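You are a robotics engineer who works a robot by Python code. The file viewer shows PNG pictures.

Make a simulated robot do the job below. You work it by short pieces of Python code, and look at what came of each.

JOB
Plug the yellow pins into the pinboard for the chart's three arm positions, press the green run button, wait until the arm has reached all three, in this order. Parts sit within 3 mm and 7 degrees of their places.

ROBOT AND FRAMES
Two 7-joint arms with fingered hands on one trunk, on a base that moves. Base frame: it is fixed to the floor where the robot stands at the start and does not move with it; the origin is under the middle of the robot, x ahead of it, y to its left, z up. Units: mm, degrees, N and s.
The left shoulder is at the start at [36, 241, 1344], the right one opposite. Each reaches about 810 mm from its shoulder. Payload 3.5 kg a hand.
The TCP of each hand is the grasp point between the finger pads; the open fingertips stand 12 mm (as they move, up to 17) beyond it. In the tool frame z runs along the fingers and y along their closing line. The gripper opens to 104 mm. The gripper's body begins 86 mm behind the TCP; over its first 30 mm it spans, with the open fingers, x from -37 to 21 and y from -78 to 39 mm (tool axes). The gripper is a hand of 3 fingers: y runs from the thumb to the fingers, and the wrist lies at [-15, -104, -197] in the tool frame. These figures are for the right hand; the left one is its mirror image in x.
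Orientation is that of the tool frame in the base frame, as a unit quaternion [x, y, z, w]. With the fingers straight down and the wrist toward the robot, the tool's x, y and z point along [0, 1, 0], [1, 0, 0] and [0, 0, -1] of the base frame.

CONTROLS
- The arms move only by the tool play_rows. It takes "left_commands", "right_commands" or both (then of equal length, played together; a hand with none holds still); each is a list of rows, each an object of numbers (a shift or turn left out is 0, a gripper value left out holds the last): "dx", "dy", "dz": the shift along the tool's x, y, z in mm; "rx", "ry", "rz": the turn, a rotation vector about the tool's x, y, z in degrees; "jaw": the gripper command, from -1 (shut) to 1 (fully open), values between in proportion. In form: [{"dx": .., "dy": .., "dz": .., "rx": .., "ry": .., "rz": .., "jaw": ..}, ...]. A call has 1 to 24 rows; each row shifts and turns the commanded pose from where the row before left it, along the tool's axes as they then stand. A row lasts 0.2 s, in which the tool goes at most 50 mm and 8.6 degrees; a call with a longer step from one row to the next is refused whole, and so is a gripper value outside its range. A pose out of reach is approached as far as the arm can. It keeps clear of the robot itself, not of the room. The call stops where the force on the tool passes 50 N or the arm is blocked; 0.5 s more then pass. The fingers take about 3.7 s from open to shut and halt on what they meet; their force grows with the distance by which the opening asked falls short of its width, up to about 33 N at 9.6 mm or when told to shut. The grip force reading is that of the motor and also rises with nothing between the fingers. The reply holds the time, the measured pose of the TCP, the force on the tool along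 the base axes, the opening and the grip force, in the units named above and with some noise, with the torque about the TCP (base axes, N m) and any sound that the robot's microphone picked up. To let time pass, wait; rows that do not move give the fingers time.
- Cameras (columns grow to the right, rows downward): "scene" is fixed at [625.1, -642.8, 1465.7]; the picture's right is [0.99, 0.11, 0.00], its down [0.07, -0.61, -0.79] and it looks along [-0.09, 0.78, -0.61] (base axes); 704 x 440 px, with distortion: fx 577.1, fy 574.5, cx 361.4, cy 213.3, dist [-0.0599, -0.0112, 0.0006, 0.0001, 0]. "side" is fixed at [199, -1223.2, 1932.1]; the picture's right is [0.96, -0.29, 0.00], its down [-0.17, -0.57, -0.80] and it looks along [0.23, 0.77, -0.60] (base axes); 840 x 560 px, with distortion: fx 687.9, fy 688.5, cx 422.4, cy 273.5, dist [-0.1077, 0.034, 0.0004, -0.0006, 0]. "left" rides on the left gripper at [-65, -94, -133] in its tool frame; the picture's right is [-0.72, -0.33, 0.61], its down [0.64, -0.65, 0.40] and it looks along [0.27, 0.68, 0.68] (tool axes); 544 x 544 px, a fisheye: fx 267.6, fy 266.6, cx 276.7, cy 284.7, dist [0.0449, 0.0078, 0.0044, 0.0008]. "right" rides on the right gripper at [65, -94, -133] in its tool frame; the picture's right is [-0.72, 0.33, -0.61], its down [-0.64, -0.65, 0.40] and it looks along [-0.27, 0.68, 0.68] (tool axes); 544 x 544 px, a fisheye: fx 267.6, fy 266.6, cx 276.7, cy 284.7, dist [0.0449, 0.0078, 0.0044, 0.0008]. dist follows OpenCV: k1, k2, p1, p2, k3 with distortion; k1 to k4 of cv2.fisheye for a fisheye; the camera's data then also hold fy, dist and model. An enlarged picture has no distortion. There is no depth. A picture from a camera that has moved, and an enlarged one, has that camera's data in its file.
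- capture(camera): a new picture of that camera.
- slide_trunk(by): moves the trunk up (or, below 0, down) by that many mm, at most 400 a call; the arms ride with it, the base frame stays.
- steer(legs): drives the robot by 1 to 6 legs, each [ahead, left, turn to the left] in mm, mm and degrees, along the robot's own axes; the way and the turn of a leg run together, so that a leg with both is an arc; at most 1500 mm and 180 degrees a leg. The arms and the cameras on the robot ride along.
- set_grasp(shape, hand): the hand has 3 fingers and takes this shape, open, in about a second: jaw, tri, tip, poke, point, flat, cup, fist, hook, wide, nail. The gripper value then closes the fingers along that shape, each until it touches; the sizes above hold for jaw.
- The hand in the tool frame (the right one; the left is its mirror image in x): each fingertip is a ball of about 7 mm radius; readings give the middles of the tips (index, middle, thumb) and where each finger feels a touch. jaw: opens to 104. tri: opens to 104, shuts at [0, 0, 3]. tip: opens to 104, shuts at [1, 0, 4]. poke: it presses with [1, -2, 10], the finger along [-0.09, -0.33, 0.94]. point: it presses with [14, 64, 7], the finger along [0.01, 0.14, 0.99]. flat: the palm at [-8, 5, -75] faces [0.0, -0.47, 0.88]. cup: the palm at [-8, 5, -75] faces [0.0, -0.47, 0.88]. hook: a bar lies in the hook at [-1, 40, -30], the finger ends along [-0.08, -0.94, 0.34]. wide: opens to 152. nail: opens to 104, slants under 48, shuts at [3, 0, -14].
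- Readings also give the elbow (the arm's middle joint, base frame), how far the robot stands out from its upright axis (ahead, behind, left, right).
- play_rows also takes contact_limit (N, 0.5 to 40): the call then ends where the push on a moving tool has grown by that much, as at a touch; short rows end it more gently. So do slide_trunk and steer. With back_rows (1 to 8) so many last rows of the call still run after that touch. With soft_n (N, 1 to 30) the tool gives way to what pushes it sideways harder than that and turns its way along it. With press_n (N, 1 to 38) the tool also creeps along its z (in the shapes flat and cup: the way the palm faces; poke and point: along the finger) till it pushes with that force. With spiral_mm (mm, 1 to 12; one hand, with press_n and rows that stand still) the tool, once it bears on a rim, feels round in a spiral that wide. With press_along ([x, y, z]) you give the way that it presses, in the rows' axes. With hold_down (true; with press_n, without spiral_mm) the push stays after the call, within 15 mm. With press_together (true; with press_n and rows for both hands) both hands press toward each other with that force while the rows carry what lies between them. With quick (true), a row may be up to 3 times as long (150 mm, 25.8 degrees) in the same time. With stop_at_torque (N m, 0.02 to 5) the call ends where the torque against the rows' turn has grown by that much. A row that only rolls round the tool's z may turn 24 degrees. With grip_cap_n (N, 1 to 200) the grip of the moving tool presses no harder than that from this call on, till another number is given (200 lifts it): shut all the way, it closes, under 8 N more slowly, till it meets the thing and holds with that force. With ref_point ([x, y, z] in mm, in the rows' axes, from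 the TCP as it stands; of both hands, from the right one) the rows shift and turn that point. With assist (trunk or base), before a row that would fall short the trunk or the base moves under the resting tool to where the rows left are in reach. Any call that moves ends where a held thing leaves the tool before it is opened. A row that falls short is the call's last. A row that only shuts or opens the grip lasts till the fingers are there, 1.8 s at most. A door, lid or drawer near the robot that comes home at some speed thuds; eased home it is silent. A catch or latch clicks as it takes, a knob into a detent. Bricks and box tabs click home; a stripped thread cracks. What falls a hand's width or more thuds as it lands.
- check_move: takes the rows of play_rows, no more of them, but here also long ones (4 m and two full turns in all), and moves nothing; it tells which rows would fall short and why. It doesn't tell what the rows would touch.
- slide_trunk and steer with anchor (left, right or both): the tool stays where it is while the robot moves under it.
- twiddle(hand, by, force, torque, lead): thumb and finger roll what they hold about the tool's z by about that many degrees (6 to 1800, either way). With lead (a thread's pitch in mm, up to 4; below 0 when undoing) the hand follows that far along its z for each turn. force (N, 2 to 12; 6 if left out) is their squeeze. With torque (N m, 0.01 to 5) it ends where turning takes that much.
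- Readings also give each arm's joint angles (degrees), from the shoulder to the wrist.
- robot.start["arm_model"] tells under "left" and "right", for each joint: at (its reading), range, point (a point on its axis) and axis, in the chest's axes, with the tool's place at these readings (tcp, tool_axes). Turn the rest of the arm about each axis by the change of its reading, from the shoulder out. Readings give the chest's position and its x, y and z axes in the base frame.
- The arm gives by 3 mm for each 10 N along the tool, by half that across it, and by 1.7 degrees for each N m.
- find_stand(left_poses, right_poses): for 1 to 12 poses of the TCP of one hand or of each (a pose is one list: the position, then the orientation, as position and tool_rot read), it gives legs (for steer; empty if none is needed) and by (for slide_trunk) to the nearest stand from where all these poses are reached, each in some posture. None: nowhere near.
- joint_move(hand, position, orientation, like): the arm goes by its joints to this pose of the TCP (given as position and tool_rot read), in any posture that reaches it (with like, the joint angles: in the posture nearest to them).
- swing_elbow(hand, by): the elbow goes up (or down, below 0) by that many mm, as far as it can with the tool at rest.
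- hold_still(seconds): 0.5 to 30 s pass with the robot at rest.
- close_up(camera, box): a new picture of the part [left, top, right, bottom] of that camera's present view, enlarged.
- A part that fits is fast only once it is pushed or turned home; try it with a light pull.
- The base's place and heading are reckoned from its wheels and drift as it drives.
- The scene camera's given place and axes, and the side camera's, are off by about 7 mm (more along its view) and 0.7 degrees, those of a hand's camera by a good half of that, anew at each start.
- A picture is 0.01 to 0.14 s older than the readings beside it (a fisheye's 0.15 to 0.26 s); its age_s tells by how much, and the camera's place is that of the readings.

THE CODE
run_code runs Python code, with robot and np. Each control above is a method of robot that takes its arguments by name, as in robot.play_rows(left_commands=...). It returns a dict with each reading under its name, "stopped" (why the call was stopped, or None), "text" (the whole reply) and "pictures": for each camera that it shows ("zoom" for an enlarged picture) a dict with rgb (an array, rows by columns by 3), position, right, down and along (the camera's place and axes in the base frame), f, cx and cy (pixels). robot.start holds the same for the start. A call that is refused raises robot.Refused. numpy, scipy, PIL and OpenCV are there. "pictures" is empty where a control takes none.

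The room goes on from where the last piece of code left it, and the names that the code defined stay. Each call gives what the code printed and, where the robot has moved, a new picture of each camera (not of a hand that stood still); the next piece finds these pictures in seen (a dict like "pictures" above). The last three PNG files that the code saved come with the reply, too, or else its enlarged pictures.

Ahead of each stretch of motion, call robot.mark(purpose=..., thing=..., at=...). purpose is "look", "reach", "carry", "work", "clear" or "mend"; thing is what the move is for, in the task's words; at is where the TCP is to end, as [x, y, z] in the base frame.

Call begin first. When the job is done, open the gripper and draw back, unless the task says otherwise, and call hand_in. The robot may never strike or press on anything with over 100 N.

Request:
begin()

```text
The code runs in /workdir/runs/start0.
clock: 0.0
left_position: [430.5, 109.0, 1109.4]
left_tool_rot: [0.706, 0.708, 0.0, 0.0]
left_wrist_force: [-0.1, 0.0, -1.2]
left_moment: [-0.04, 0.02, 0.0]
left_gripper_width: 103.7
left_finger_force: 0.1
left_shape: jaw
left_fingertips: [[-6.8, 57.7, 3.4], [11.1, 59.4, 4.5], [-0.2, -59.1, 2.0]]
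left_joint angles: [25.8, -6.4, -21.6, 125.8, -11.9, -114.7, 14.8]
left_elbow: [178.9, 196.4, 1080.1]
right_position: [471.0, -211.1, 1181.2]
right_tool_rot: [0.707, 0.707, -0.001, 0.0]
right_wrist_force: [0.8, -0.3, -0.5]
right_moment: [-0.01, -0.02, 0.01]
right_gripper_width: 103.6
right_finger_force: 0.0
right_shape: jaw
right_fingertips: [[5.9, 57.9, 2.8], [-11.6, 59.3, 4.9], [-0.7, -59.4, 1.9]]
right_joint angles: [47.5, 27.5, -22.9, 121.9, 31.6, -115.0, 36.4]
right_elbow: [247.6, -371.2, 1170.8]
trunk travel left (down, up): [-439.0, 315.0]
robot x, y, heading: [3.1, -1.3, -0.1]
stands out: [546.0, 240.0, 299.0, 440.0]
chest position: [16.0, 0.7, 1346.0]
chest axes: [[0.9991, 0.0, -0.0432], [0.0, 1.0, 0.0], [0.0432, 0.0, 0.9991]]
at 0 s; pictures: scene, right, left, side
```

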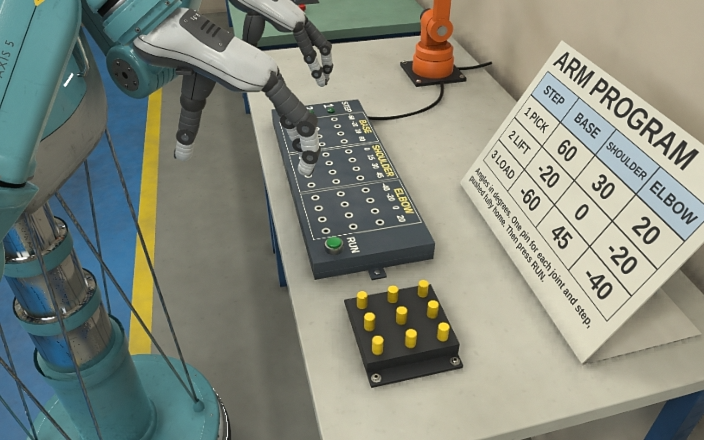

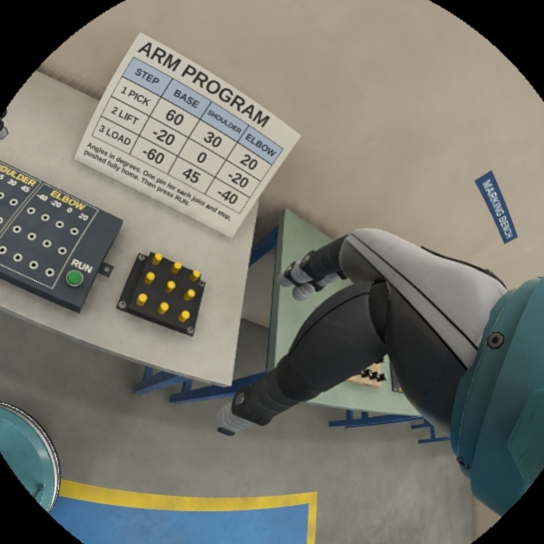

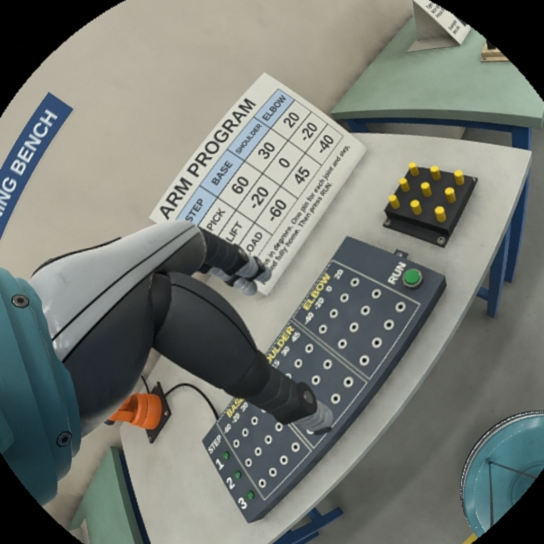

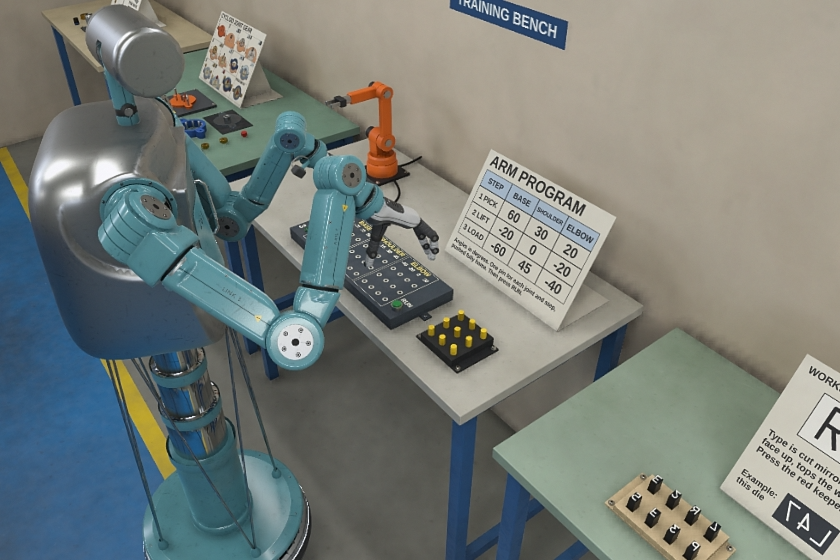

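```python
import json
print(robot.start.keys())
for k,v in robot.start['pictures'].items():
    print(k,{a:(b if a!='rgb' else b.shape) for a,b in v.items()})
print(robot.start['arm_model'])
z1=robot.close_up(camera='scene',box=[260,90,460,290])
z2=robot.close_up(camera='scene',box=[335,265,475,395])
z3=robot.close_up(camera='scene',box=[450,30,704,370])
print(z1['text'])
print({a:(b if a!='rgb' else b.shape) for a,b in z1['pictures']['zoom'].items()})
```

```text
dict_keys(['stopped', 'text', 'clock', 'left_position', 'left_tool_rot', 'left_wrist_force', 'left_moment', 'left_gripper_width', 'left_finger_force', 'left_shape', 'left_fingertips', 'left_joint angles', 'left_elbow', 'right_position', 'right_tool_rot', 'right_wrist_force', 'right_moment', 'right_gripper_width', 'right_finger_force', 'right_shape', 'right_fingertips', 'right_joint angles', 'right_elbow', 'trunk travel left (down, up)', 'robot x, y, heading', 'stands out', 'chest position', 'chest axes', 'pictures', 'arm_model'])
scene {'position': array([ 625.1, -642.8, 1465.7]), 'right': array([0.994 , 0.1096, 0.    ]), 'down': array([ 0.0674, -0.6107, -0.789 ]), 'along': array([-0.0865,  0.7842, -0.6144]), 'f': 577.1, 'cx': 361.4, 'cy': 213.3, 'fy': 574.5, 'dist': array([-0.0599, -0.0112,  0.0006,  0.0001,  0.    ]), 'model': 'radial', 'age_s': 0.086, 'rgb': (440, 704, 3)}
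right {'position': array([ 375.9, -145.8, 1314.6]), 'right': array([ 0.3263, -0.7197,  0.6129]), 'down': array([-0.6539, -0.64  , -0.4033]), 'along': array([ 0.6826, -0.2692, -0.6795]), 'f': 267.6, 'cx': 276.7, 'cy': 284.7, 'fy': 266.6, 'dist': array([0.0449, 0.0078, 0.0044, 0.0008]), 'model': 'fisheye', 'age_s': 0.22, 'rgb': (544, 544, 3)}
left {'position': array([ 337.5,   43. , 1242.3]), 'right': array([-0.3252, -0.7198, -0.6132]), 'down': array([-0.6528,  0.64  , -0.4051]), 'along': array([ 0.6841,  0.2686, -0.6781]), 'f': 267.6, 'cx': 276.7, 'cy': 284.7, 'fy': 266.6, 'dist': array([0.0449, 0.0078, 0.0044, 0.0008]), 'model': 'fisheye', 'age_s': 0.197, 'rgb': (544, 544, 3)}
side {'position': array([  199. , -1223.2,  1932.1]), 'right': array([ 0.9576, -0.2881,  0.    ]), 'down': array([-0.1727, -0.5741, -0.8003]), 'along': array([ 0.2306,  0.7664, -0.5995]), 'f': 687.9, 'cx': 422.4, 'cy': 273.5, 'fy': 688.5, 'dist': array([-0.1077,  0.034 ,  0.0004, -0.0006,  0.    ]), 'model': 'radial', 'age_s': 0.075, 'rgb': (560, 840, 3)}
{'left': {'at': [25.79, -6.36, -21.57, 125.76, -11.89, -114.7, 14.78], 'range': [[-66.0, 170.0], [-23.0, 147.0], [-147.0, 147.0], [2.0, 144.0], [-164.0, 164.0], [-115.0, 115.0], [-172.0, 172.0]], 'point': [[20.0, 173.5, 0.0], [20.0, 240.5, 0.0], [59.1, 230.5, -81.0], [173.9, 196.6, -257.2], [234.5, 167.3, -192.2], [312.6, 123.4, -25.4], [347.6, 123.4, -67.9]], 'axis': [[0.0, -1.0, 0.0], [0.9004, 0.0, 0.435], [-0.4323, 0.1107, 0.8949], [-0.3758, -0.9243, -0.0672], [-0.4125, 0.2317, -0.881], [-0.1966, -0.967, -0.1623], [-0.6357, -0.0003, 0.7719]], 'slides': [False, False, False, False, False, False, False], 'tcp': [425.5, 108.4, -218.0], 'tool_axes': [[-0.0003, 1.0, 0.0001], [0.9991, 0.0002, 0.0431], [0.0431, 0.0002, -0.9991]]}, 'right': {'at': [47.5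, 27.51, -22.93, 121.92, 31.64, -114.97, 36.36], 'range': [[-66.0, 170.0], [-23.0, 147.0], [-147.0, 147.0], [2.0, 144.0], [-164.0, 164.0], [-115.0, 115.0], [-172.0, 172.0]], 'point': [[20.0, -173.5, 0.0], [20.0, -240.5, 0.0], [79.2, -282.3, -54.2], [238.9, -369.9, -164.7], [292.6, -328.0, -100.5], [348.4, -226.3, 49.1], [383.4, -226.3, 6.6]], 'axis': [[0.0, -1.0, 0.0], [-0.6756, 0.0, -0.7373], [0.6539, -0.4619, -0.5992], [-0.0504, -0.8169, 0.5746], [0.295, 0.5375, 0.79], [0.4577, -0.8052, 0.377], [0.6358, 0.0, -0.7718]], 'slides': [False, False, False, False, False, False, False], 'tcp': [461.3, -211.2, -143.5], 'tool_axes': [[-0.0001, 1.0, 0.0], [0.9991, 0.0001, 0.0433], [0.0433, 0.0, -0.9991]]}}
2.19 times; it has an f, cx and cy of its own
{'position': array([ 625.1, -642.8, 1465.7]), 'right': array([0.994 , 0.1096, 0.    ]), 'down': array([ 0.0674, -0.6107, -0.789 ]), 'along': array([-0.0865,  0.7842, -0.6144]), 'f': 1263.4, 'cx': 355.0, 'cy': 272.5, 'age_s': 0.086, 'rgb': (442, 704, 3)}
at 0 s; pictures: 002_zoom.png, 003_zoom.png, 004_zoom.png
```

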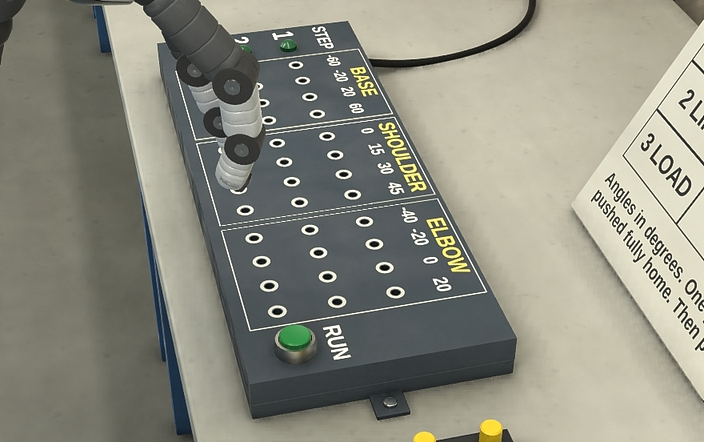

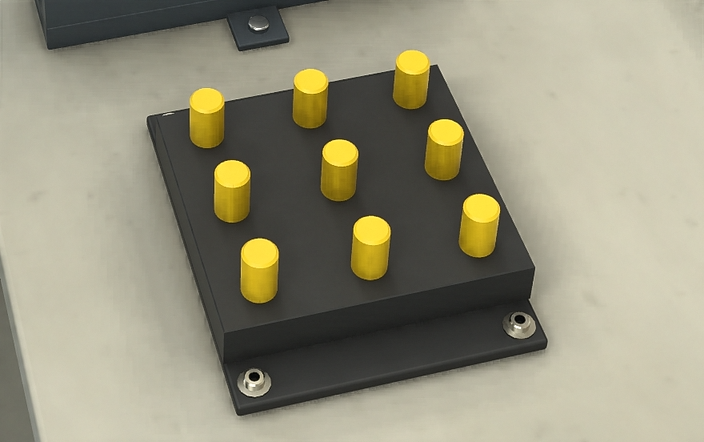

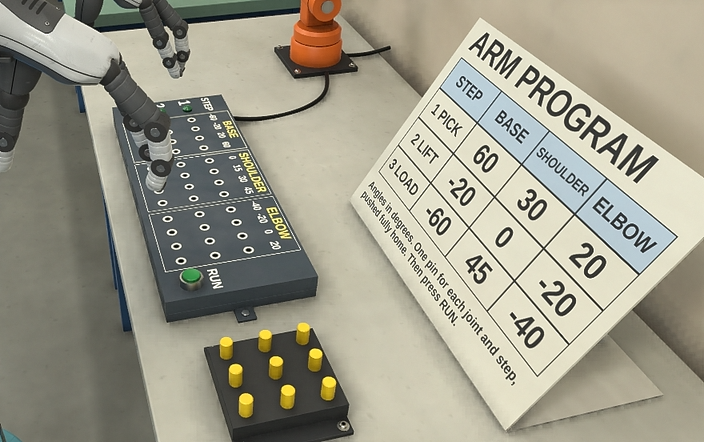

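```python
import cv2
from PIL import Image
Z={}
Z['scene_board']=z1['pictures']['zoom'];Z['scene_tray']=z2['pictures']['zoom']
def zoom(cam,box,name):
    r=robot.close_up(camera=cam,box=box); Z[name]=r['pictures']['zoom']; print(name,r['text'],Z[name]['rgb'].shape); return Z[name]
zoom('left',[190,330,370,530],'l0_boardA')
zoom('left',[290,225,450,410],'l0_boardB')
zoom('left',[375,150,485,255],'l0_tray')
```

```text
l0_boardA 1.84 times; it has an f, cx and cy of its own (544, 544, 3)
l0_boardB 2.43 times; it has an f, cx and cy of its own (544, 544, 3)
l0_tray 3.12 times; it has an f, cx and cy of its own (544, 544, 3)
at 0 s; pictures: 005_zoom.png, 006_zoom.png, 007_zoom.png
```

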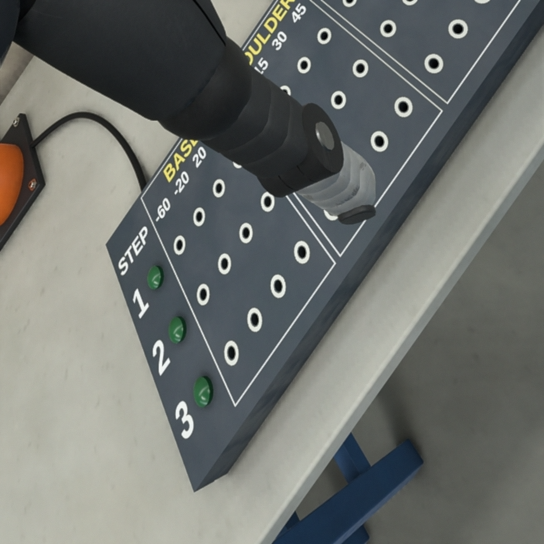

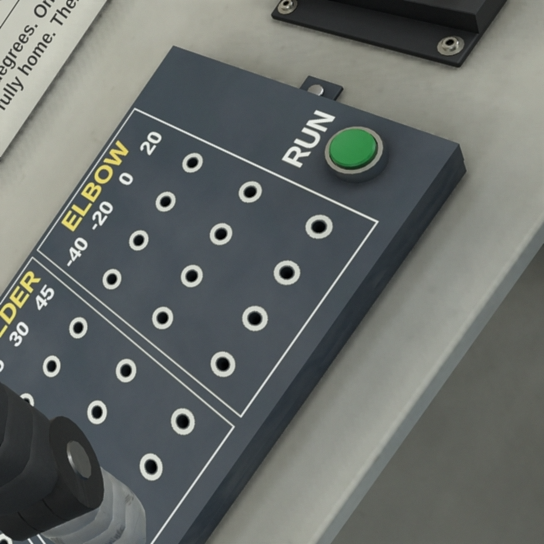

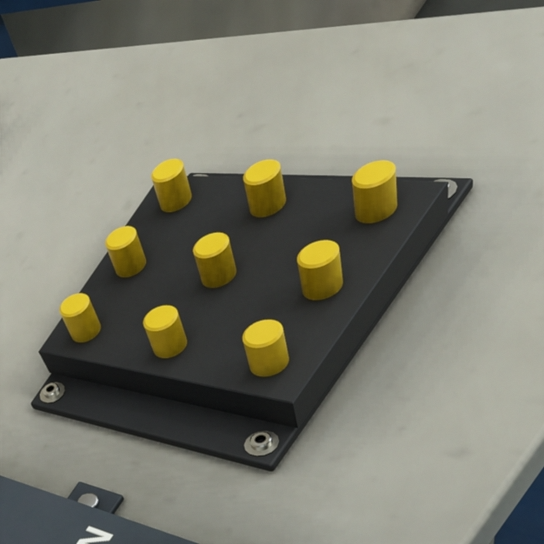

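```python
zoom('right',[110,240,215,345],'r0_tray')
zoom('right',[0,160,130,320],'r0_board')
zoom('side',[400,295,520,385],'side_tray')
```

```text
r0_tray 4.24 times; it has an f, cx and cy of its own (544, 544, 3)
r0_board 1.97 times; it has an f, cx and cy of its own (544, 544, 3)
side_tray 6.24 times; it has an f, cx and cy of its own (564, 840, 3)
at 0 s; pictures: 008_zoom.png, 009_zoom.png, 010_zoom.png
```

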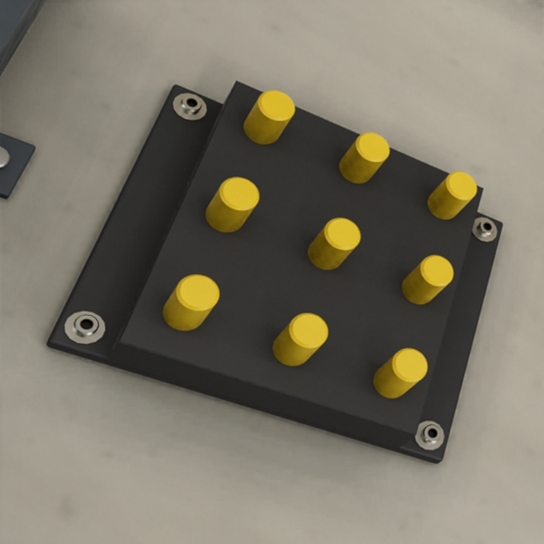

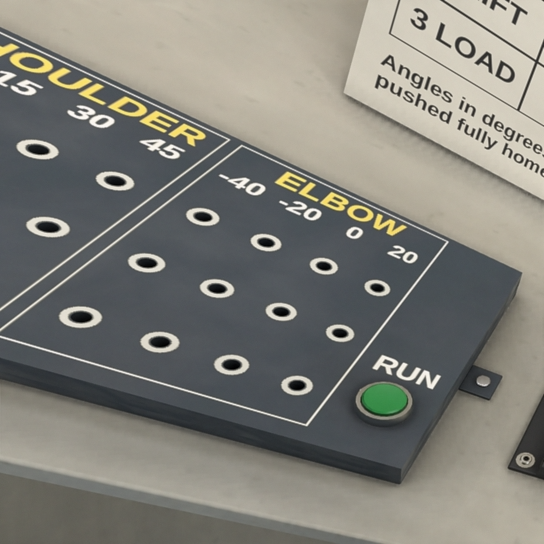

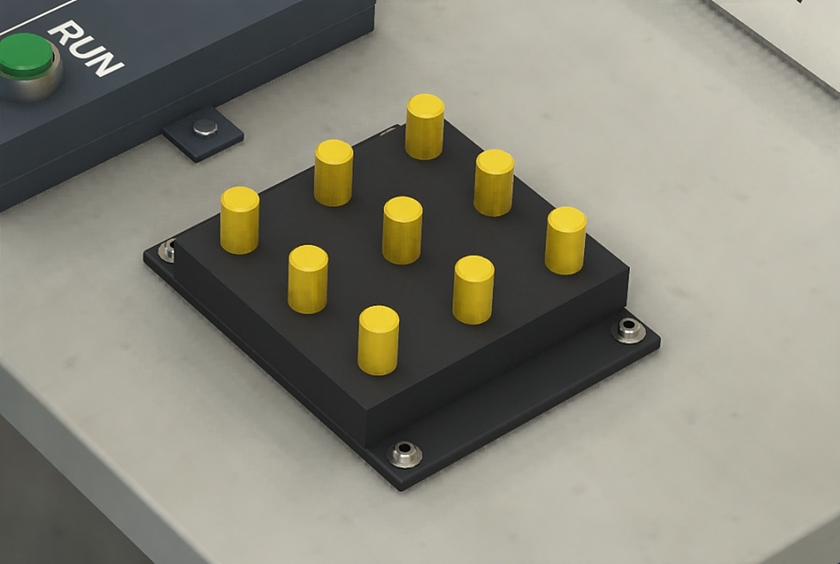

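```python
zoom('side',[340,235,460,335],'side_board')
zoom('scene',[285,170,425,270],'scene_boardB')
zoom('scene',[275,95,400,190],'scene_boardA')
for k,v in Z.items(): print(k,{a:(np.round(b,4).tolist() if a!='rgb' else b.shape) for a,b in v.items() if a!='model'})
```

```text
side_board 5.64 times; it has an f, cx and cy of its own (564, 840, 3)
scene_boardB 4.39 times; it has an f, cx and cy of its own (442, 704, 3)
scene_boardA 4.60 times; it has an f, cx and cy of its own (442, 704, 3)
scene_board {'position': [625.1, -642.8, 1465.7], 'right': [0.994, 0.1096, 0.0], 'down': [0.0674, -0.6107, -0.789], 'along': [-0.0865, 0.7842, -0.6144], 'f': 1263.4, 'cx': 355.0, 'cy': 272.5, 'age_s': 0.086, 'rgb': (442, 704, 3)}
scene_tray {'position': [625.1, -642.8, 1465.7], 'right': [0.994, 0.1096, 0.0], 'down': [0.0674, -0.6107, -0.789], 'along': [-0.0865, 0.7842, -0.6144], 'f': 1930.0, 'cx': 204.8, 'cy': -173.9, 'age_s': 0.086, 'rgb': (442, 704, 3)}
l0_boardA {'position': [337.5, 43.0, 1242.3], 'right': [-0.3252, -0.7198, -0.6132], 'down': [-0.6528, 0.64, -0.4051], 'along': [0.6841, 0.2686, -0.6781], 'f': 492.9, 'cx': 262.7, 'cy': -84.7, 'age_s': 0.197, 'rgb': (544, 544, 3)}
l0_boardB {'position': [337.5, 43.0, 1242.3], 'right': [-0.3252, -0.7198, -0.6132], 'down': [-0.6528, 0.64, -0.4051], 'along': [0.6841, 0.2686, -0.6781], 'f': 650.6, 'cx': -2.9, 'cy': 168.5, 'age_s': 0.197, 'rgb': (544, 544, 3)}
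l0_tray {'position': [337.5, 43.0, 1242.3], 'right': [-0.3252, -0.7198, -0.6132], 'down': [-0.6528, 0.64, -0.4051], 'along': [0.6841, 0.2686, -0.6781], 'f': 834.8, 'cx': -320.5, 'cy': 600.9, 'age_s': 0.197, 'rgb': (544, 544, 3)}
r0_tray {'position': [375.9, -145.8, 1314.6], 'right': [0.3263, -0.7197, 0.6129], 'down': [-0.6539, -0.64, -0.4033], 'along': [0.6826, -0.2692, -0.6795], 'f': 1135.0, 'cx': 809.8, 'cy': 232.7, 'age_s': 0.22, 'rgb': (544, 544, 3)}
r0_board {'position': [375.9, -145.8, 1314.6], 'right': [0.3263, -0.7197, 0.6129], 'down': [-0.6539, -0.64, -0.4033], 'along': [0.6826, -0.2692, -0.6795], 'f': 527.4, 'cx': 862.1, 'cy': 416.1, 'age_s': 0.22, 'rgb': (544, 544, 3)}
side_tray {'position': [199.0, -1223.2, 1932.1], 'right': [0.9576, -0.2881, 0.0], 'down': [-0.1727, -0.5741, -0.8003], 'along': [0.2306, 0.7664, -0.5995], 'f': 4291.2, 'cx': 183.9, 'cy': -134.4, 'age_s': 0.075, 'rgb': (564, 840, 3)}
side_board {'position': [199.0, -1223.2, 1932.1], 'right': [0.9576, -0.2881, 0.0], 'down': [-0.1727, -0.5741, -0.8003], 'along': [0.2306, 0.7664, -0.5995], 'f': 3877.9, 'cx': 546.5, 'cy': 217.3, 'age_s': 0.075, 'rgb': (564, 840, 3)}
scene_boardB {'position': [625.1, -642.8, 1465.7], 'right': [0.994, 0.1096, 0.0], 'down': [0.0674, -0.6107, -0.789], 'along': [-0.0865, 0.7842, -0.6144], 'f': 2534.5, 'cx': 380.1, 'cy': 191.2, 'age_s': 0.086, 'rgb': (442, 704, 3)}
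scene_boardA {'position': [625.1, -642.8, 1465.7], 'right': [0.994, 0.1096, 0.0], 'down': [0.0674, -0.6107, -0.789], 'along': [-0.0865, 0.7842, -0.6144], 'f': 2655.9, 'cx': 462.5, 'cy': 549.3, 'age_s': 0.086, 'rgb': (442, 704, 3)}
at 0 s; pictures: 011_zoom.png, 012_zoom.png, 013_zoom.png
```

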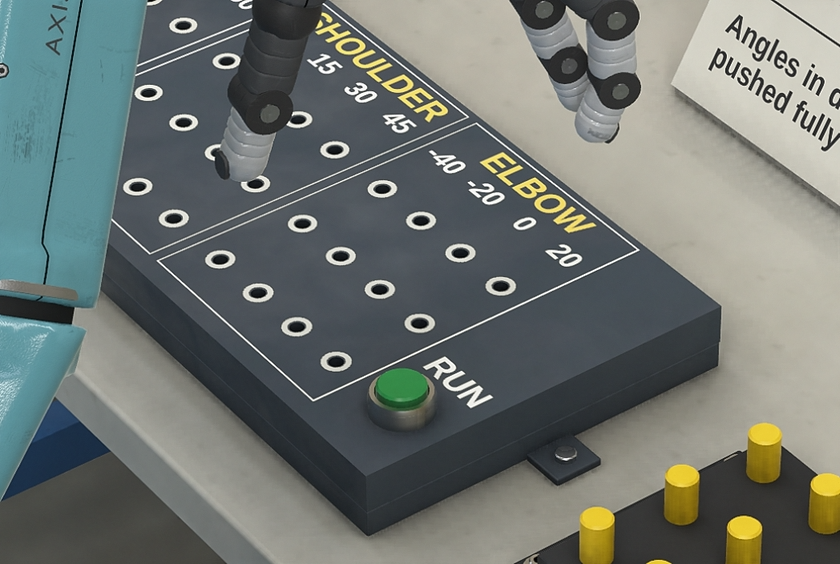

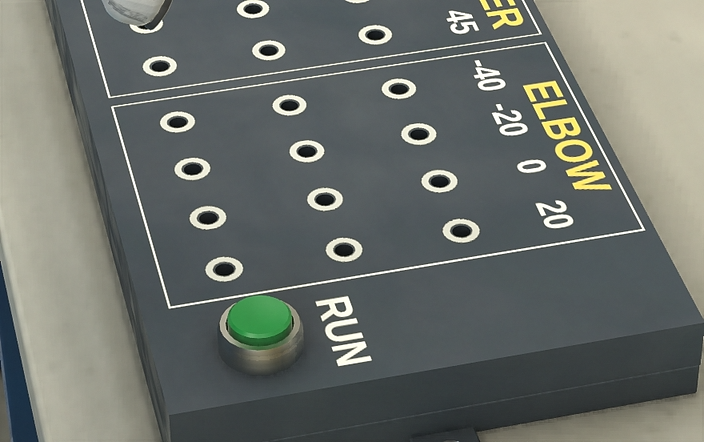

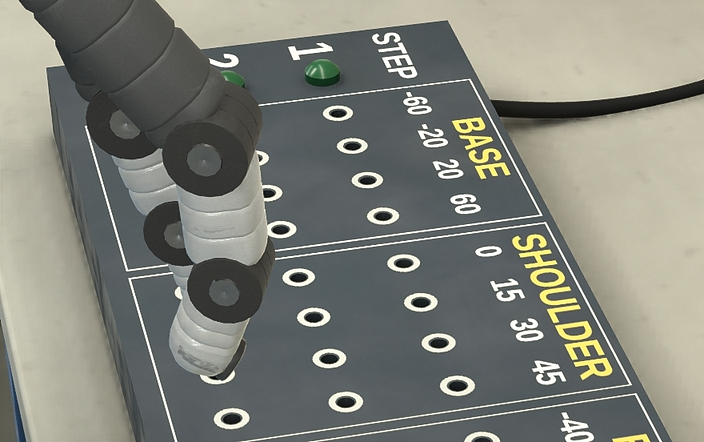

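```python
from scipy.spatial.transform import Rotation as Rot
from scipy.optimize import least_squares
def camR(c):
    M=np.array([c['right'],c['down'],c['along']],float)
    u,s,vt=np.linalg.svd(M); return u@vt
def ray(c,uv):
    d=np.array([(uv[0]-c['cx'])/c['f'],(uv[1]-c['cy'])/c.get('fy',c['f']),1.0])
    d=camR(c).T@d; return np.array(c['position'],float),d/np.linalg.norm(d)
def proj(c,P):
    q=(np.atleast_2d(P)-c['position'])@camR(c).T
    if c.get('model')=='fisheye':
        r=np.hypot(q[:,0],q[:,1]); th=np.arctan2(r,q[:,2]); k=c['dist']
        td=th*(1+k[0]*th**2+k[1]*th**4+k[2]*th**6+k[3]*th**8)
        return np.c_[c['f']*td*q[:,0]/r+c['cx'],c['fy']*td*q[:,1]/r+c['cy']]
    x=q[:,0]/q[:,2];y=q[:,1]/q[:,2]
    if c.get('model')=='radial':
        k=c['dist'];r2=x*x+y*y;g=1+k[0]*r2+k[1]*r2**2+k[4]*r2**3
        x,y=x*g+2*k[2]*x*y+k[3]*(r2+2*x*x),y*g+k[2]*(r2+2*y*y)+2*k[3]*x*y
    return np.c_[c['f']*x+c['cx'],c.get('fy',c['f'])*y+c['cy']]
def tri(rs):
    A=np.zeros((3,3));b=np.zeros(3)
    for o,d in rs:
        M=np.eye(3)-np.outer(d,d);A+=M;b+=M@o
    p=np.linalg.solve(A,b)
    return p,[round(float(np.linalg.norm(np.cross(p-o,d))),1) for o,d in rs]
def rings(img,thr=150,amin=40):
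    g=img.astype(int).min(2).astype(np.uint8)
    s=4
    G=cv2.resize(g,None,fx=s,fy=s,interpolation=cv2.INTER_CUBIC)
    m=(G>thr).astype(np.uint8)
    cs,h=cv2.findContours(m,cv2.RETR_CCOMP,cv2.CHAIN_APPROX_NONE)
    out=[]
    for i,c in enumerate(cs):
        if h[0][i][3]==-1 and h[0][i][2]!=-1 and len(c)>20:
            A=cv2.contourArea(c)
            if A<amin*s*s: continue
            e=cv2.fitEllipse(c); Ae=np.pi*e[1][0]*e[1][1]/4
            if abs(A/Ae-1)>0.02: continue
            j=h[0][i][2];best=None
            while j!=-1:
                if best is None or cv2.contourArea(cs[j])>cv2.contourArea(best): best=cs[j]
                j=h[0][j][0]
            if len(best)<8: continue
            e2=cv2.fitEllipse(best)
            cx,cy=(e[0][0]+.5)/s-.5,(e[0][1]+.5)/s-.5
            if g[int(round(cy)),int(round(cx))]>50: continue
            out.append((cx,cy,e[1][0]/s,e[1][1]/s,e2[1][1]/s))
    return out
RG={}
for k in ['scene_boardA','scene_boardB','side_board','r0_board','l0_boardA','l0_boardB']:
    RG[k]=rings(Z[k]['rgb'],thr=135)
    print(k,len(RG[k]));print(np.round(RG[k],1).tolist())
print(tri([ray(Z['scene_boardB'],(461,230)),ray(Z['side_board'],(500,286)),ray(Z['r0_board'],(377,288)),ray(Z['l0_boardB'],(192,162))]))
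print(tri([ray(Z['scene_boardB'],(224,269)),ray(Z['side_board'],(336,361)),ray(Z['r0_board'],(297,385)),ray(Z['l0_boardB'],(319,226))]))
print(tri([ray(Z['scene_boardB'],(177,121)),ray(Z['side_board'],(220,259)),ray(Z['r0_board'],(80,317)),ray(Z['l0_boardB'],(222,364))]))
print(tri([ray(Z['scene_boardA'],(338,113)),ray(Z['l0_boardA'],(180,245))]))
print(tri([ray(Z['scene_tray'],(340,153)),ray(Z['side_tray'],(403,208)),ray(Z['r0_tray'],(342,234)),ray(Z['l0_tray'],(211,245))]))
```

```text
scene_boardA 13
[[231.2, 418.2, 21.0, 35.7, 21.5], [345.3, 401.5, 20.7, 34.6, 20.6], [457.0, 385.3, 20.3, 35.0, 21.1], [328.9, 358.0, 19.4, 33.8, 20.0], [438.2, 342.5, 19.1, 34.2, 20.4], [313.2, 316.7, 19.0, 33.2, 19.7], [420.4, 301.9, 18.7, 33.6, 20.0], [298.2, 276.9, 17.9, 32.5, 19.1], [403.2, 262.6, 17.7, 32.8, 19.7], [382.5, 215.5, 17.1, 32.0, 18.9], [366.8, 179.7, 16.3, 31.3, 18.6], [351.8, 145.5, 15.7, 30.7, 18.4], [337.5, 112.7, 15.4, 30.0, 18.0]]
scene_boardB 16
[[223.7, 268.7, 24.3, 37.4, 22.8], [343.6, 249.3, 23.9, 36.4, 21.9], [460.7, 230.3, 23.5, 36.8, 22.2], [207.4, 217.3, 23.2, 36.6, 22.4], [324.6, 198.8, 22.9, 35.7, 21.4], [439.0, 180.7, 22.4, 36.0, 21.8], [191.9, 168.4, 22.1, 35.8, 21.7], [306.4, 150.8, 21.9, 34.8, 20.7], [418.3, 133.6, 21.5, 35.1, 21.2], [177.0, 121.5, 20.8, 34.9, 21.1], [289.0, 104.7, 20.5, 33.8, 20.1], [398.4, 88.3, 20.2, 34.3, 20.6], [159.3, 65.7, 20.0, 34.2, 20.5], [268.3, 49.9, 19.7, 33.1, 19.7], [374.8, 34.3, 19.4, 33.4, 20.1], [252.5, 8.4, 18.3, 32.5, 19.1]]
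side_board 19
[[335.7, 361.1, 19.6, 31.1, 19.1], [296.2, 326.3, 19.0, 30.9, 18.8], [419.3, 322.8, 18.8, 30.3, 18.5], [257.7, 292.4, 18.7, 30.7, 18.6], [379.4, 288.9, 18.6, 30.2, 18.2], [500.3, 285.7, 18.6, 30.4, 18.4], [219.8, 258.9, 18.1, 30.1, 18.2], [340.3, 255.7, 18.3, 29.9, 17.9], [459.9, 252.5, 18.4, 30.1, 18.3], [302.0, 223.1, 17.6, 29.3, 17.5], [420.6, 220.3, 17.9, 29.8, 17.9], [173.3, 218.0, 17.9, 30.0, 18.2], [381.8, 188.4, 17.4, 29.4, 17.8], [137.3, 186.2, 17.2, 29.4, 17.7], [334.3, 149.4, 17.1, 29.1, 17.5], [183.1, 122.1, 16.7, 28.7, 17.0], [148.2, 92.4, 16.1, 28.1, 16.7], [226.1, 60.6, 15.9, 28.0, 16.8], [182.8, 25.0, 15.8, 28.1, 16.6]]
r0_board 15
[[296.5, 385.0, 19.3, 31.5, 18.8], [231.1, 364.3, 19.9, 34.8, 20.7], [159.5, 341.7, 20.7, 38.8, 23.1], [339.6, 332.7, 17.1, 28.2, 16.8], [80.0, 316.7, 21.4, 42.8, 25.2], [280.7, 311.3, 17.7, 31.0, 18.3], [376.8, 287.5, 15.6, 25.8, 15.3], [216.6, 288.0, 18.3, 34.3, 20.3], [323.4, 265.7, 16.2, 28.3, 16.5], [146.2, 262.4, 18.8, 37.4, 21.8], [265.5, 242.1, 16.7, 31.0, 18.2], [47.5, 226.6, 19.9, 43.6, 25.7], [202.3, 216.3, 17.2, 33.5, 19.6], [114.6, 180.6, 18.0, 38.6, 22.7], [37.1, 149.0, 18.6, 42.4, 25.0]]
l0_boardA 20
[[230.9, 352.7, 14.5, 25.1, 14.4], [254.2, 319.4, 14.8, 24.3, 13.9], [202.7, 294.0, 12.7, 21.6, 12.3], [277.7, 285.8, 15.3, 23.6, 13.5], [224.1, 263.4, 13.0, 21.0, 11.9], [301.4, 251.8, 15.8, 23.0, 13.1], [179.1, 244.7, 11.5, 19.3, 11.1], [245.5, 232.6, 13.4, 20.5, 11.5], [198.6, 216.4, 11.6, 18.8, 10.7], [267.2, 201.5, 13.8, 19.5, 11.2], [218.4, 187.8, 12.0, 18.4, 10.5], [378.9, 141.0, 17.3, 20.8, 12.0], [403.0, 106.5, 18.0, 20.4, 11.8], [338.0, 99.5, 15.0, 18.2, 10.2], [359.9, 68.0, 15.5, 18.0, 10.3], [303.6, 64.7, 13.3, 16.6, 9.3], [433.3, 63.1, 18.5, 19.5, 11.4], [323.8, 35.5, 13.6, 16.4, 9.4], [387.6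, 28.1, 15.8, 17.3, 9.8], [457.6, 28.4, 19.1, 19.5, 11.3]]
l0_boardB 18
[[150.6, 466.5, 22.6, 27.2, 16.0], [182.4, 421.1, 23.6, 26.7, 15.8], [96.6, 411.8, 19.6, 23.7, 13.7], [125.6, 370.1, 20.3, 23.6, 13.7], [51.1, 365.8, 17.4, 21.6, 12.4], [222.5, 363.8, 24.3, 25.6, 15.3], [77.8, 327.3, 17.8, 21.5, 12.5], [162.2, 317.5, 20.7, 22.6, 13.1], [254.5, 318.0, 25.0, 25.5, 15.2], [111.5, 278.7, 18.1, 20.9, 12.1], [191.3, 275.5, 20.9, 23.1, 13.6], [286.5, 272.2, 24.2, 26.3, 15.8], [138.3, 239.9, 18.2, 21.2, 12.4], [220.5, 233.6, 20.6, 23.4, 13.8], [318.6, 226.3, 23.5, 27.1, 16.3], [165.1, 201.2, 18.0, 21.4, 12.5], [249.8, 191.5, 20.2, 23.8, 14.3], [192.1, 162.3, 17.7, 21.8, 12.9]]
(array([572.22545182,  59.30971365, 897.50071091]), [4.9, 8.6, 5.2, 3.8])
(array([492.09910666,  30.77071317, 896.11295602]), [4.0, 9.3, 4.9, 3.9])
(array([461.47449834, 113.24584182, 897.08211826]), [3.9, 10.2, 6.0, 4.3])
(array([458.37646019, 368.59672129, 906.86577005]), [1.4, 1.4])
(array([ 616.50230565, -130.87343522,  906.95506348]), [4.8, 6.5, 3.4, 3.3])
at 0 s; pictures: none, as the robot has not moved
```

```python
CAMS=['scene','side','left','right']
def camof(k):
    return 'scene' if k.startswith('scene') else 'side' if k.startswith('side') else 'left' if k.startswith('l') else 'right'
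def corr(c,e):
    # e: translation (cam axes, mm), rotation (cam axes, deg)
    R=camR(c); c2=dict(c); c2['position']=np.array(c['position'])+R.T@e[:3]
    R2=(R.T@Rot.from_rotvec(np.radians(e[3:6])).as_matrix()).T
    c2['right'],c2['down'],c2['along']=R2; return c2
def sock(b,step,grp,col):
    # b: x,y,z,yaw,rowp,colp,grpp ; origin = step2, elbow, col0
    a=np.radians(b[3]);u=np.array([np.cos(a),np.sin(a),0]);v=np.array([np.sin(a),-np.cos(a),0])
    return np.array(b[:3])+u*(2-step)*b[4]+v*(col*b[5]+(grp-2)*b[6])
def pin(t,i,j):
    a=np.radians(t[3]);u=np.array([np.cos(a),np.sin(a),0]);v=np.array([-np.sin(a),np.cos(a),0])
    return np.array(t[:3])+u*i*t[4]+v*j*t[5]
SK=[(s,g,c) for s in (1,2,3) for g in range(3) for c in range(4)]
PK=[(i,j) for i in (-1,0,1) for j in (-1,0,1)]
DIRS=np.array([[np.cos(a),np.sin(a)] for a in np.arange(16)*np.pi/8])
def yellow(img):
    f=img.astype(float); return (f[...,0]+f[...,1])/2-f[...,2], (f[...,0]+f[...,1])/2
def blobs(img,amin=150):
    s=3
    I=cv2.resize(img,None,fx=s,fy=s,interpolation=cv2.INTER_CUBIC)
    y,l=yellow(I); m=((y>52)&(y>0.45*l)&(I[...,1]>0.65*I[...,0])&(I[...,1]<1.05*I[...,0])).astype(np.uint8)
    cs,_=cv2.findContours(m,cv2.RETR_EXTERNAL,cv2.CHAIN_APPROX_NONE)
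    out=[]
    for c in cs:
        if cv2.contourArea(c)<amin*s*s: continue
        p=(c[:,0,:]+.5)/s-.5
        if p.min()<1 or p[:,0].max()>img.shape[1]-2 or p[:,1].max()>img.shape[0]-2: continue
        sol=cv2.contourArea(c)/cv2.contourArea(cv2.convexHull(c))
        M=cv2.moments(c)
        out.append(dict(c=np.array([(M['m10']/M['m00']+.5)/s-.5,(M['m01']/M['m00']+.5)/s-.5]),sup=(p@DIRS.T).max(0),sol=sol,p=p))
    return out
CIRC=np.array([[np.cos(a),np.sin(a),0] for a in np.arange(48)*np.pi/24])
def pinpts(top,r,h,ch=0.7):
    return np.vstack([top+CIRC*(r-ch),top+CIRC*r-[0,0,ch],top+CIRC*r-[0,0,h]])
b0=np.array([501.5,127.5,897,20,42,29.5,125.]);t0=np.array([616.5,-131,907,19,42,42,6.5,20])
E={c:np.zeros(6) for c in CAMS}
for k in RG:
    P=proj(Z[k],[sock(b0,*s) for s in SK])
    d=[(SK[np.argmin(np.linalg.norm(P-r[:2],axis=1))],np.round(np.array(r[:2])-P[np.argmin(np.linalg.norm(P-r[:2],axis=1))]).tolist()) for r in RG[k]]
    print(k,d)
BL={}
for k in ['scene_tray','side_tray','r0_tray','l0_tray']:
    BL[k]=blobs(Z[k]['rgb'])
    P=proj(Z[k],[pin(t0,*s)-[0,0,10] for s in PK])
    print(k,[(PK[np.argmin(np.linalg.norm(P-r['c'],axis=1))],np.round(r['c']-P[np.argmin(np.linalg.norm(P-r['c'],axis=1))]).tolist(),round(r['sol'],2)) for r in BL[k]])
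```

```text
scene_boardA [((3, 1, 3), [6.0, -8.0]), ((2, 1, 3), [9.0, -9.0]), ((1, 1, 3), [11.0, -10.0]), ((2, 1, 2), [8.0, -10.0]), ((1, 1, 2), [10.0, -11.0]), ((2, 1, 1), [7.0, -10.0]), ((1, 1, 1), [9.0, -11.0]), ((2, 1, 0), [6.0, -10.0]), ((1, 1, 0), [8.0, -11.0]), ((1, 0, 3), [7.0, -12.0]), ((1, 0, 2), [6.0, -13.0]), ((1, 0, 1), [5.0, -13.0]), ((1, 0, 0), [5.0, -13.0])]
scene_boardB [((3, 2, 3), [10.0, -5.0]), ((2, 2, 3), [13.0, -6.0]), ((1, 2, 3), [15.0, -8.0]), ((3, 2, 2), [9.0, -5.0]), ((2, 2, 2), [12.0, -7.0]), ((1, 2, 2), [14.0, -8.0]), ((3, 2, 1), [8.0, -6.0]), ((2, 2, 1), [11.0, -7.0]), ((1, 2, 1), [13.0, -8.0]), ((3, 2, 0), [7.0, -6.0]), ((2, 2, 0), [10.0, -7.0]), ((1, 2, 0), [12.0, -9.0]), ((3, 1, 3), [5.0, -8.0]), ((2, 1, 3), [8.0, -9.0]), ((1, 1, 3), [11.0, -10.0]), ((2, 1, 2), [7.0, -9.0])]
side_board [((3, 2, 3), [-22.0, 7.0]), ((3, 2, 2), [-23.0, 6.0]), ((2, 2, 3), [-19.0, 5.0]), ((3, 2, 1), [-23.0, 6.0]), ((2, 2, 2), [-20.0, 5.0]), ((1, 2, 3), [-17.0, 4.0]), ((3, 2, 0), [-24.0, 6.0]), ((2, 2, 1), [-20.0, 4.0]), ((1, 2, 2), [-17.0, 3.0]), ((2, 2, 0), [-21.0, 4.0]), ((1, 2, 1), [-18.0, 3.0]), ((3, 1, 3), [-26.0, 5.0]), ((1, 2, 0), [-18.0, 3.0]), ((3, 1, 2), [-26.0, 4.0]), ((1, 1, 3), [-20.0, 2.0]), ((2, 1, 1), [-23.0, 3.0]), ((2, 1, 0), [-24.0, 2.0]), ((1, 1, 0), [-22.0, 1.0]), ((1, 0, 3), [-23.0, 0.0])]
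r0_board [((3, 2, 3), [10.0, 3.0]), ((3, 2, 2), [12.0, 3.0]), ((3, 2, 1), [15.0, 4.0]), ((2, 2, 3), [9.0, 3.0]), ((3, 2, 0), [19.0, 4.0]), ((2, 2, 2), [12.0, 3.0]), ((1, 2, 3), [9.0, 3.0]), ((2, 2, 1), [15.0, 4.0]), ((1, 2, 2), [11.0, 3.0]), ((2, 2, 0), [18.0, 4.0]), ((1, 2, 1), [14.0, 4.0]), ((2, 1, 3), [20.0, 5.0]), ((1, 2, 0), [17.0, 5.0]), ((1, 1, 3), [19.0, 5.0]), ((1, 1, 2), [23.0, 6.0])]
l0_boardA [((3, 0, 0), [-2.0, -8.0]), ((3, 0, 1), [-3.0, -7.0]), ((2, 0, 0), [-2.0, -8.0]), ((3, 0, 2), [-3.0, -6.0]), ((2, 0, 1), [-3.0, -7.0]), ((3, 0, 3), [-4.0, -5.0]), ((1, 0, 0), [-2.0, -8.0]), ((2, 0, 2), [-3.0, -6.0]), ((1, 0, 1), [-3.0, -7.0]), ((2, 0, 3), [-4.0, -5.0]), ((1, 0, 2), [-3.0, -6.0]), ((3, 1, 2), [-5.0, -4.0]), ((3, 1, 3), [-5.0, -3.0]), ((2, 1, 2), [-5.0, -4.0]), ((2, 1, 3), [-5.0, -3.0]), ((1, 1, 2), [-5.0, -4.0]), ((3, 2, 0), [-5.0, -3.0]), ((1, 1, 3), [-5.0, -3.0]), ((2, 2, 0), [-5.0, -3.0]), ((3, 2, 1), [-6.0, -2.0])]
l0_boardB [((3, 1, 2), [-6.0, -5.0]), ((3, 1, 3), [-7.0, -4.0]), ((2, 1, 2), [-6.0, -5.0]), ((2, 1, 3), [-7.0, -4.0]), ((1, 1, 2), [-6.0, -5.0]), ((3, 2, 0), [-7.0, -4.0]), ((1, 1, 3), [-7.0, -4.0]), ((2, 2, 0), [-7.0, -4.0]), ((3, 2, 1), [-7.0, -3.0]), ((1, 2, 0), [-7.0, -4.0]), ((2, 2, 1), [-7.0, -3.0]), ((3, 2, 2), [-8.0, -2.0]), ((1, 2, 1), [-7.0, -4.0]), ((2, 2, 2), [-8.0, -3.0]), ((3, 2, 3), [-9.0, -1.0]), ((1, 2, 2), [-8.0, -3.0]), ((2, 2, 3), [-9.0, -2.0]), ((1, 2, 3), [-8.0, -2.0])]
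scene_tray [((-1, -1), [11.0, -7.0], 0.99), ((0, -1), [13.0, -10.0], 0.99), ((1, -1), [14.0, -13.0], 0.98), ((-1, 0), [10.0, -2.0], 0.99), ((0, 0), [12.0, -5.0], 0.98), ((1, 0), [13.0, -8.0], 0.98), ((-1, 1), [8.0, 3.0], 0.99), ((0, 1), [11.0, 0.0], 0.99), ((1, 1), [13.0, -3.0], 0.98)]
side_tray [((-1, -1), [-21.0, 6.0], 0.99), ((0, -1), [-19.0, 3.0], 0.99), ((-1, 0), [-19.0, 10.0], 0.99), ((1, -1), [-18.0, -0.0], 0.98), ((0, 0), [-17.0, 7.0], 0.98), ((-1, 1), [-17.0, 15.0], 0.98), ((1, 0), [-16.0, 4.0], 0.98), ((0, 1), [-15.0, 11.0], 0.99), ((1, 1), [-13.0, 8.0], 0.99)]
r0_tray [((-1, -1), [-1.0, 4.0], 0.99), ((-1, 0), [7.0, 8.0], 0.99), ((-1, 1), [17.0, 13.0], 0.99), ((0, -1), [-2.0, 2.0], 0.99), ((0, 0), [6.0, 6.0], 0.99), ((0, 1), [15.0, 11.0], 0.99), ((1, -1), [-4.0, 1.0], 0.99), ((1, 0), [4.0, 5.0], 0.99), ((1, 1), [12.0, 9.0], 0.99)]
l0_tray [((-1, 1), [-0.0, -10.0], 0.99), ((0, 1), [-3.0, -8.0], 0.99), ((1, 1), [-5.0, -7.0], 0.99), ((-1, 0), [-6.0, -5.0], 0.99), ((0, 0), [-9.0, -3.0], 0.98), ((1, 0), [-10.0, -2.0], 0.98), ((-1, -1), [-12.0, 2.0], 0.98), ((0, -1), [-14.0, 3.0], 0.99), ((1, -1), [-15.0, 4.0], 0.98)]
at 0 s; pictures: none, as the robot has not moved
```

```python
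OBS_S=[];OBS_P=[]
VIEW={}   # picture name -> view id (a hand pose with its own small reading error)
def cc(k,E,V=None):
    c=corr(Z[k],E[camof(k)])
    if V is not None and k in VIEW and VIEW[k] in V: c=corr(c,V[VIEW[k]])
    return c
def add_rings(k,b,E,tol=30,thr=135):
    RG[k]=rings(Z[k]['rgb'],thr=thr)
    P=proj(cc(k,E),[sock(b,*s) for s in SK]);n=0
    for r in RG[k]:
        d=np.linalg.norm(P-r[:2],axis=1);i=np.argmin(d)
        if d[i]<tol: OBS_S.append((k,SK[i],np.array(r[:2])));n+=1
    return n
def add_pins(k,t,E,keys=PK,tol=35):
    BL[k]=blobs(Z[k]['rgb']);n=0
    P=proj(cc(k,E),[pin(t,*s)-[0,0,10] for s in keys])
    for r in BL[k]:
        d=np.linalg.norm(P-r['c'],axis=1);i=np.argmin(d)
        if d[i]<tol and r['sol']>0.97: OBS_P.append((k,keys[i],r['sup']));n+=1
    return n
for k in list(RG): add_rings(k,b0,E)
for k in list(BL): add_pins(k,t0,E)
for k in Z:
    if k[1]=='0': VIEW[k]=k[:2]
def solve(b0,t0,E0,extra=None,verbose=True):
    vs=sorted(set(VIEW.values()))
    def unpack(x):
        b=x[:7];t=x[7:15];E={c:x[15+6*i:21+6*i] for i,c in enumerate(CAMS)}
        V={v:x[39+6*i:45+6*i] for i,v in enumerate(vs)}
        return b,t,E,V
    def res(x,det=False):
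        b,t,E,V=unpack(x);C={k:cc(k,E,V) for k in set(o[0] for o in OBS_S+OBS_P)}
        r1=np.concatenate([(proj(C[k],sock(b,*s))[0]-uv)/0.4 for k,s,uv in OBS_S])
        r2=np.concatenate([((proj(C[k],pinpts(pin(t,*s),t[6],t[7]))@DIRS.T).max(0)-sup)/1.5 for k,s,sup in OBS_P])
        pr=[np.r_[E[c][:3]/np.array([3.5,3.5,6]),E[c][3:]/0.4]/(1 if c in('scene','side') else 0.55) for c in CAMS]
        pv=[np.r_[V[v][:3]/0.4,V[v][3:]/0.08] for v in vs]
        if det: return r1*0.4,r2*1.5
        return np.concatenate([r1,r2]+pr+pv+([extra(b,t,E,V)] if extra else []))
    x0=np.r_[b0,t0,np.concatenate([E0[c] for c in CAMS]),np.zeros(6*len(vs))]
    s=least_squares(res,x0,x_scale='jac')
    sd=np.sqrt(np.diag(np.linalg.inv(s.jac.T@s.jac)))
    b,t,E,V=unpack(s.x)
    if verbose:
        r1,r2=res(s.x,True);print('rms',r1.std(),r2.std())
        print('b',b.round(2),sd[:7].round(2));print('t',t.round(2),sd[7:15].round(2))
        for c in CAMS: print(c,E[c].round(2))
    return b,t,E,V
np.set_printoptions(suppress=True,linewidth=160)
B,T,E,V=solve(b0,t0,E)
for s in [(1,0,3),(1,1,2),(1,2,3),(2,0,1),(2,1,0),(2,2,1),(3,0,0),(3,1,3),(3,2,0)]: print(s,sock(B,*s).round(1))
for s in PK: print(s,pin(T,*s).round(1))
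print('button',tri([ray(cc('scene_boardB',E,V),(260,316)),ray(cc('side_board',E,V),(401,386)),ray(cc('r0_board',E,V),(385,397)),ray(cc('l0_boardB',E,V),(353,146))]))
print('table',tri([ray(cc('side_tray',E,V),(402,491)),ray(cc('scene_tray',E,V),(238,415)),ray(cc('r0_tray',E,V),(440,463))]))
print('tray top corner',tri([ray(cc('side_tray',E,V),(366,408)),ray(cc('scene_tray',E,V),(224,332))]))
```

```text
rms 0.12854043555457373 0.4062410295055875
b [509.62 132.81 885.65  20.01  43.82  29.93 127.59] [1.93 1.78 2.26 0.12 0.17 0.12 0.5 ]
t [ 625.06 -131.74  899.21   20.02   43.78   39.82    6.96   21.17] [1.92 1.45 2.23 0.12 0.18 0.16 0.05 0.2 ]
scene [-1.59 -0.87 -5.26 -0.62  0.41  0.32]
side [-0.24  3.65  2.8   0.03  0.54  0.04]
left [ 1.18  0.54  1.99 -0.2  -0.01  0.02]
right [ 0.73 -2.03 -2.82  0.32  0.13 -0.19]
(1, 0, 3) [494.2 303.2 885.7]
(1, 1, 2) [527.6 211.4 885.7]
(1, 2, 3) [581.5  63.4 885.7]
(2, 0, 1) [432.5 344.5 885.7]
(2, 1, 0) [466.  252.7 885.7]
(2, 2, 1) [519.9 104.7 885.7]
(3, 0, 0) [381.1 357.6 885.7]
(3, 1, 3) [455.5 153.3 885.7]
(3, 2, 0) [468.4 117.8 885.7]
(-1, -1) [ 597.6 -184.1  899.2]
(-1, 0) [ 583.9 -146.7  899.2]
(-1, 1) [ 570.3 -109.3  899.2]
(0, -1) [ 638.7 -169.2  899.2]
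(0, 0) [ 625.1 -131.7  899.2]
(0, 1) [611.4 -94.3 899.2]
(1, -1) [ 679.8 -154.2  899.2]
(1, 0) [ 666.2 -116.8  899.2]
(1, 1) [652.6 -79.3 899.2]
button (array([517.7588372 ,  -5.74059703, 898.90836747]), [0.3, 0.6, 0.8, 0.6])
table (array([ 593.57690367, -223.90709689,  853.10251803]), [0.2, 0.2, 0.1])
tray top corner (array([ 586.32998434, -205.06709906,  877.39776248]), [0.2, 0.2])
at 0 s; pictures: none, as the robot has not moved
```

```python
def uray(c,uv):
    K=np.array([[c['f'],0,c['cx']],[0,c.get('fy',c['f']),c['cy']],[0,0,1]])
    p=np.array([[uv]],float)
    if c.get('model')=='fisheye': x=cv2.fisheye.undistortPoints(p,K,np.array(c['dist']))[0,0]
    elif c.get('model')=='radial': x=cv2.undistortPoints(p,K,np.array(c['dist']))[0,0]
    else: return ray(c,uv)
    d=camR(c).T@np.r_[x,1];return np.array(c['position'],float),d/np.linalg.norm(d)
def onz(c,uv,z):
    o,d=uray(c,uv);return o+d*(z-o[2])/d[2]
S0={k:corr(v,E[k]) for k,v in robot.start['pictures'].items()}
print('table edge',[onz(S0['scene'],p,850).round() for p in [(246,97),(280,255),(321,437)]],[onz(S0['side'],p,850).round() for p in [(461,418),(642,305),(255,222)]])
print('orange base',tri([uray(S0['scene'],(433,68)),uray(S0['side'],(382,172))]))
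print('orange tip (z guess)',onz(S0['side'],(328,102),1070),onz(S0['side'],(384,91),1080))
print('chart corners',tri([uray(S0['scene'],(561,40)),uray(S0['side'],(492,150))]),tri([uray(S0['scene'],(461,184)),uray(S0['right'],(75,160))]),tri([uray(S0['scene'],(584,364)),uray(S0['side'],(556,331))]))
print('base rim',[onz(S0['side'],p,230).round() for p in [(308,505),(225,449),(145,530)]])
def Rdown(yaw):
    return Rot.from_euler('z',yaw,degrees=True)*Rot.from_matrix(np.array([[0,1,0],[1,0,0],[0,0,-1.]]).T)
q=Rdown(20).as_quat().tolist()
ps=[list(pin(T,1,-1)+[0,0,-8])+q,list(pin(T,1,1)+[0,0,-8])+q,list(pin(T,-1,-1)+[0,0,60])+q,list(sock(B,3,0,0)+[0,0,12])+q,list(sock(B,1,0,3)+[0,0,12])+q,list(sock(B,3,2,0)+[0,0,80])+q,list(sock(B,3,0,0)+[0,0,80])+q]
r=robot.find_stand(right_poses=[[float(a) for a in p] for p in ps]);print(r['text'])
r=robot.find_stand(left_poses=[[float(a) for a in p] for p in ps]);print(r['text'])
```

```text
table edge [array([234., 535., 850.]), array([428.,   9., 850.]), array([ 541., -295.,  850.])] [array([ 560., -344.,  850.]), array([1116., -133.,  850.]), array([236., 532., 850.])]
orange base (array([663.95881083, 698.15414093, 864.55711212]), [4.0, 4.0])
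orange tip (z guess) [ 523.82903398  818.46957866 1070.        ] [ 709.64344631  830.26687263 1080.        ]
chart corners (array([ 850.46390473,  259.07262949, 1123.36127629]), [0.0, 0.0]) (array([718.57023549, 225.92013871, 854.05546639]), [0.8, 0.8]) (array([ 868.26490239, -155.48890906,  846.60784636]), [1.5, 1.5])
base rim [array([237., -21., 230.]), array([ 24., 252., 230.]), array([-219.,   22.,  230.])]
legs: [[0.0, 150.0, 0.0]]
by: -400.0
legs: [[75.0, -150.0, 0.0]]
by: -400.0
at 0 s; pictures: scene, side
```

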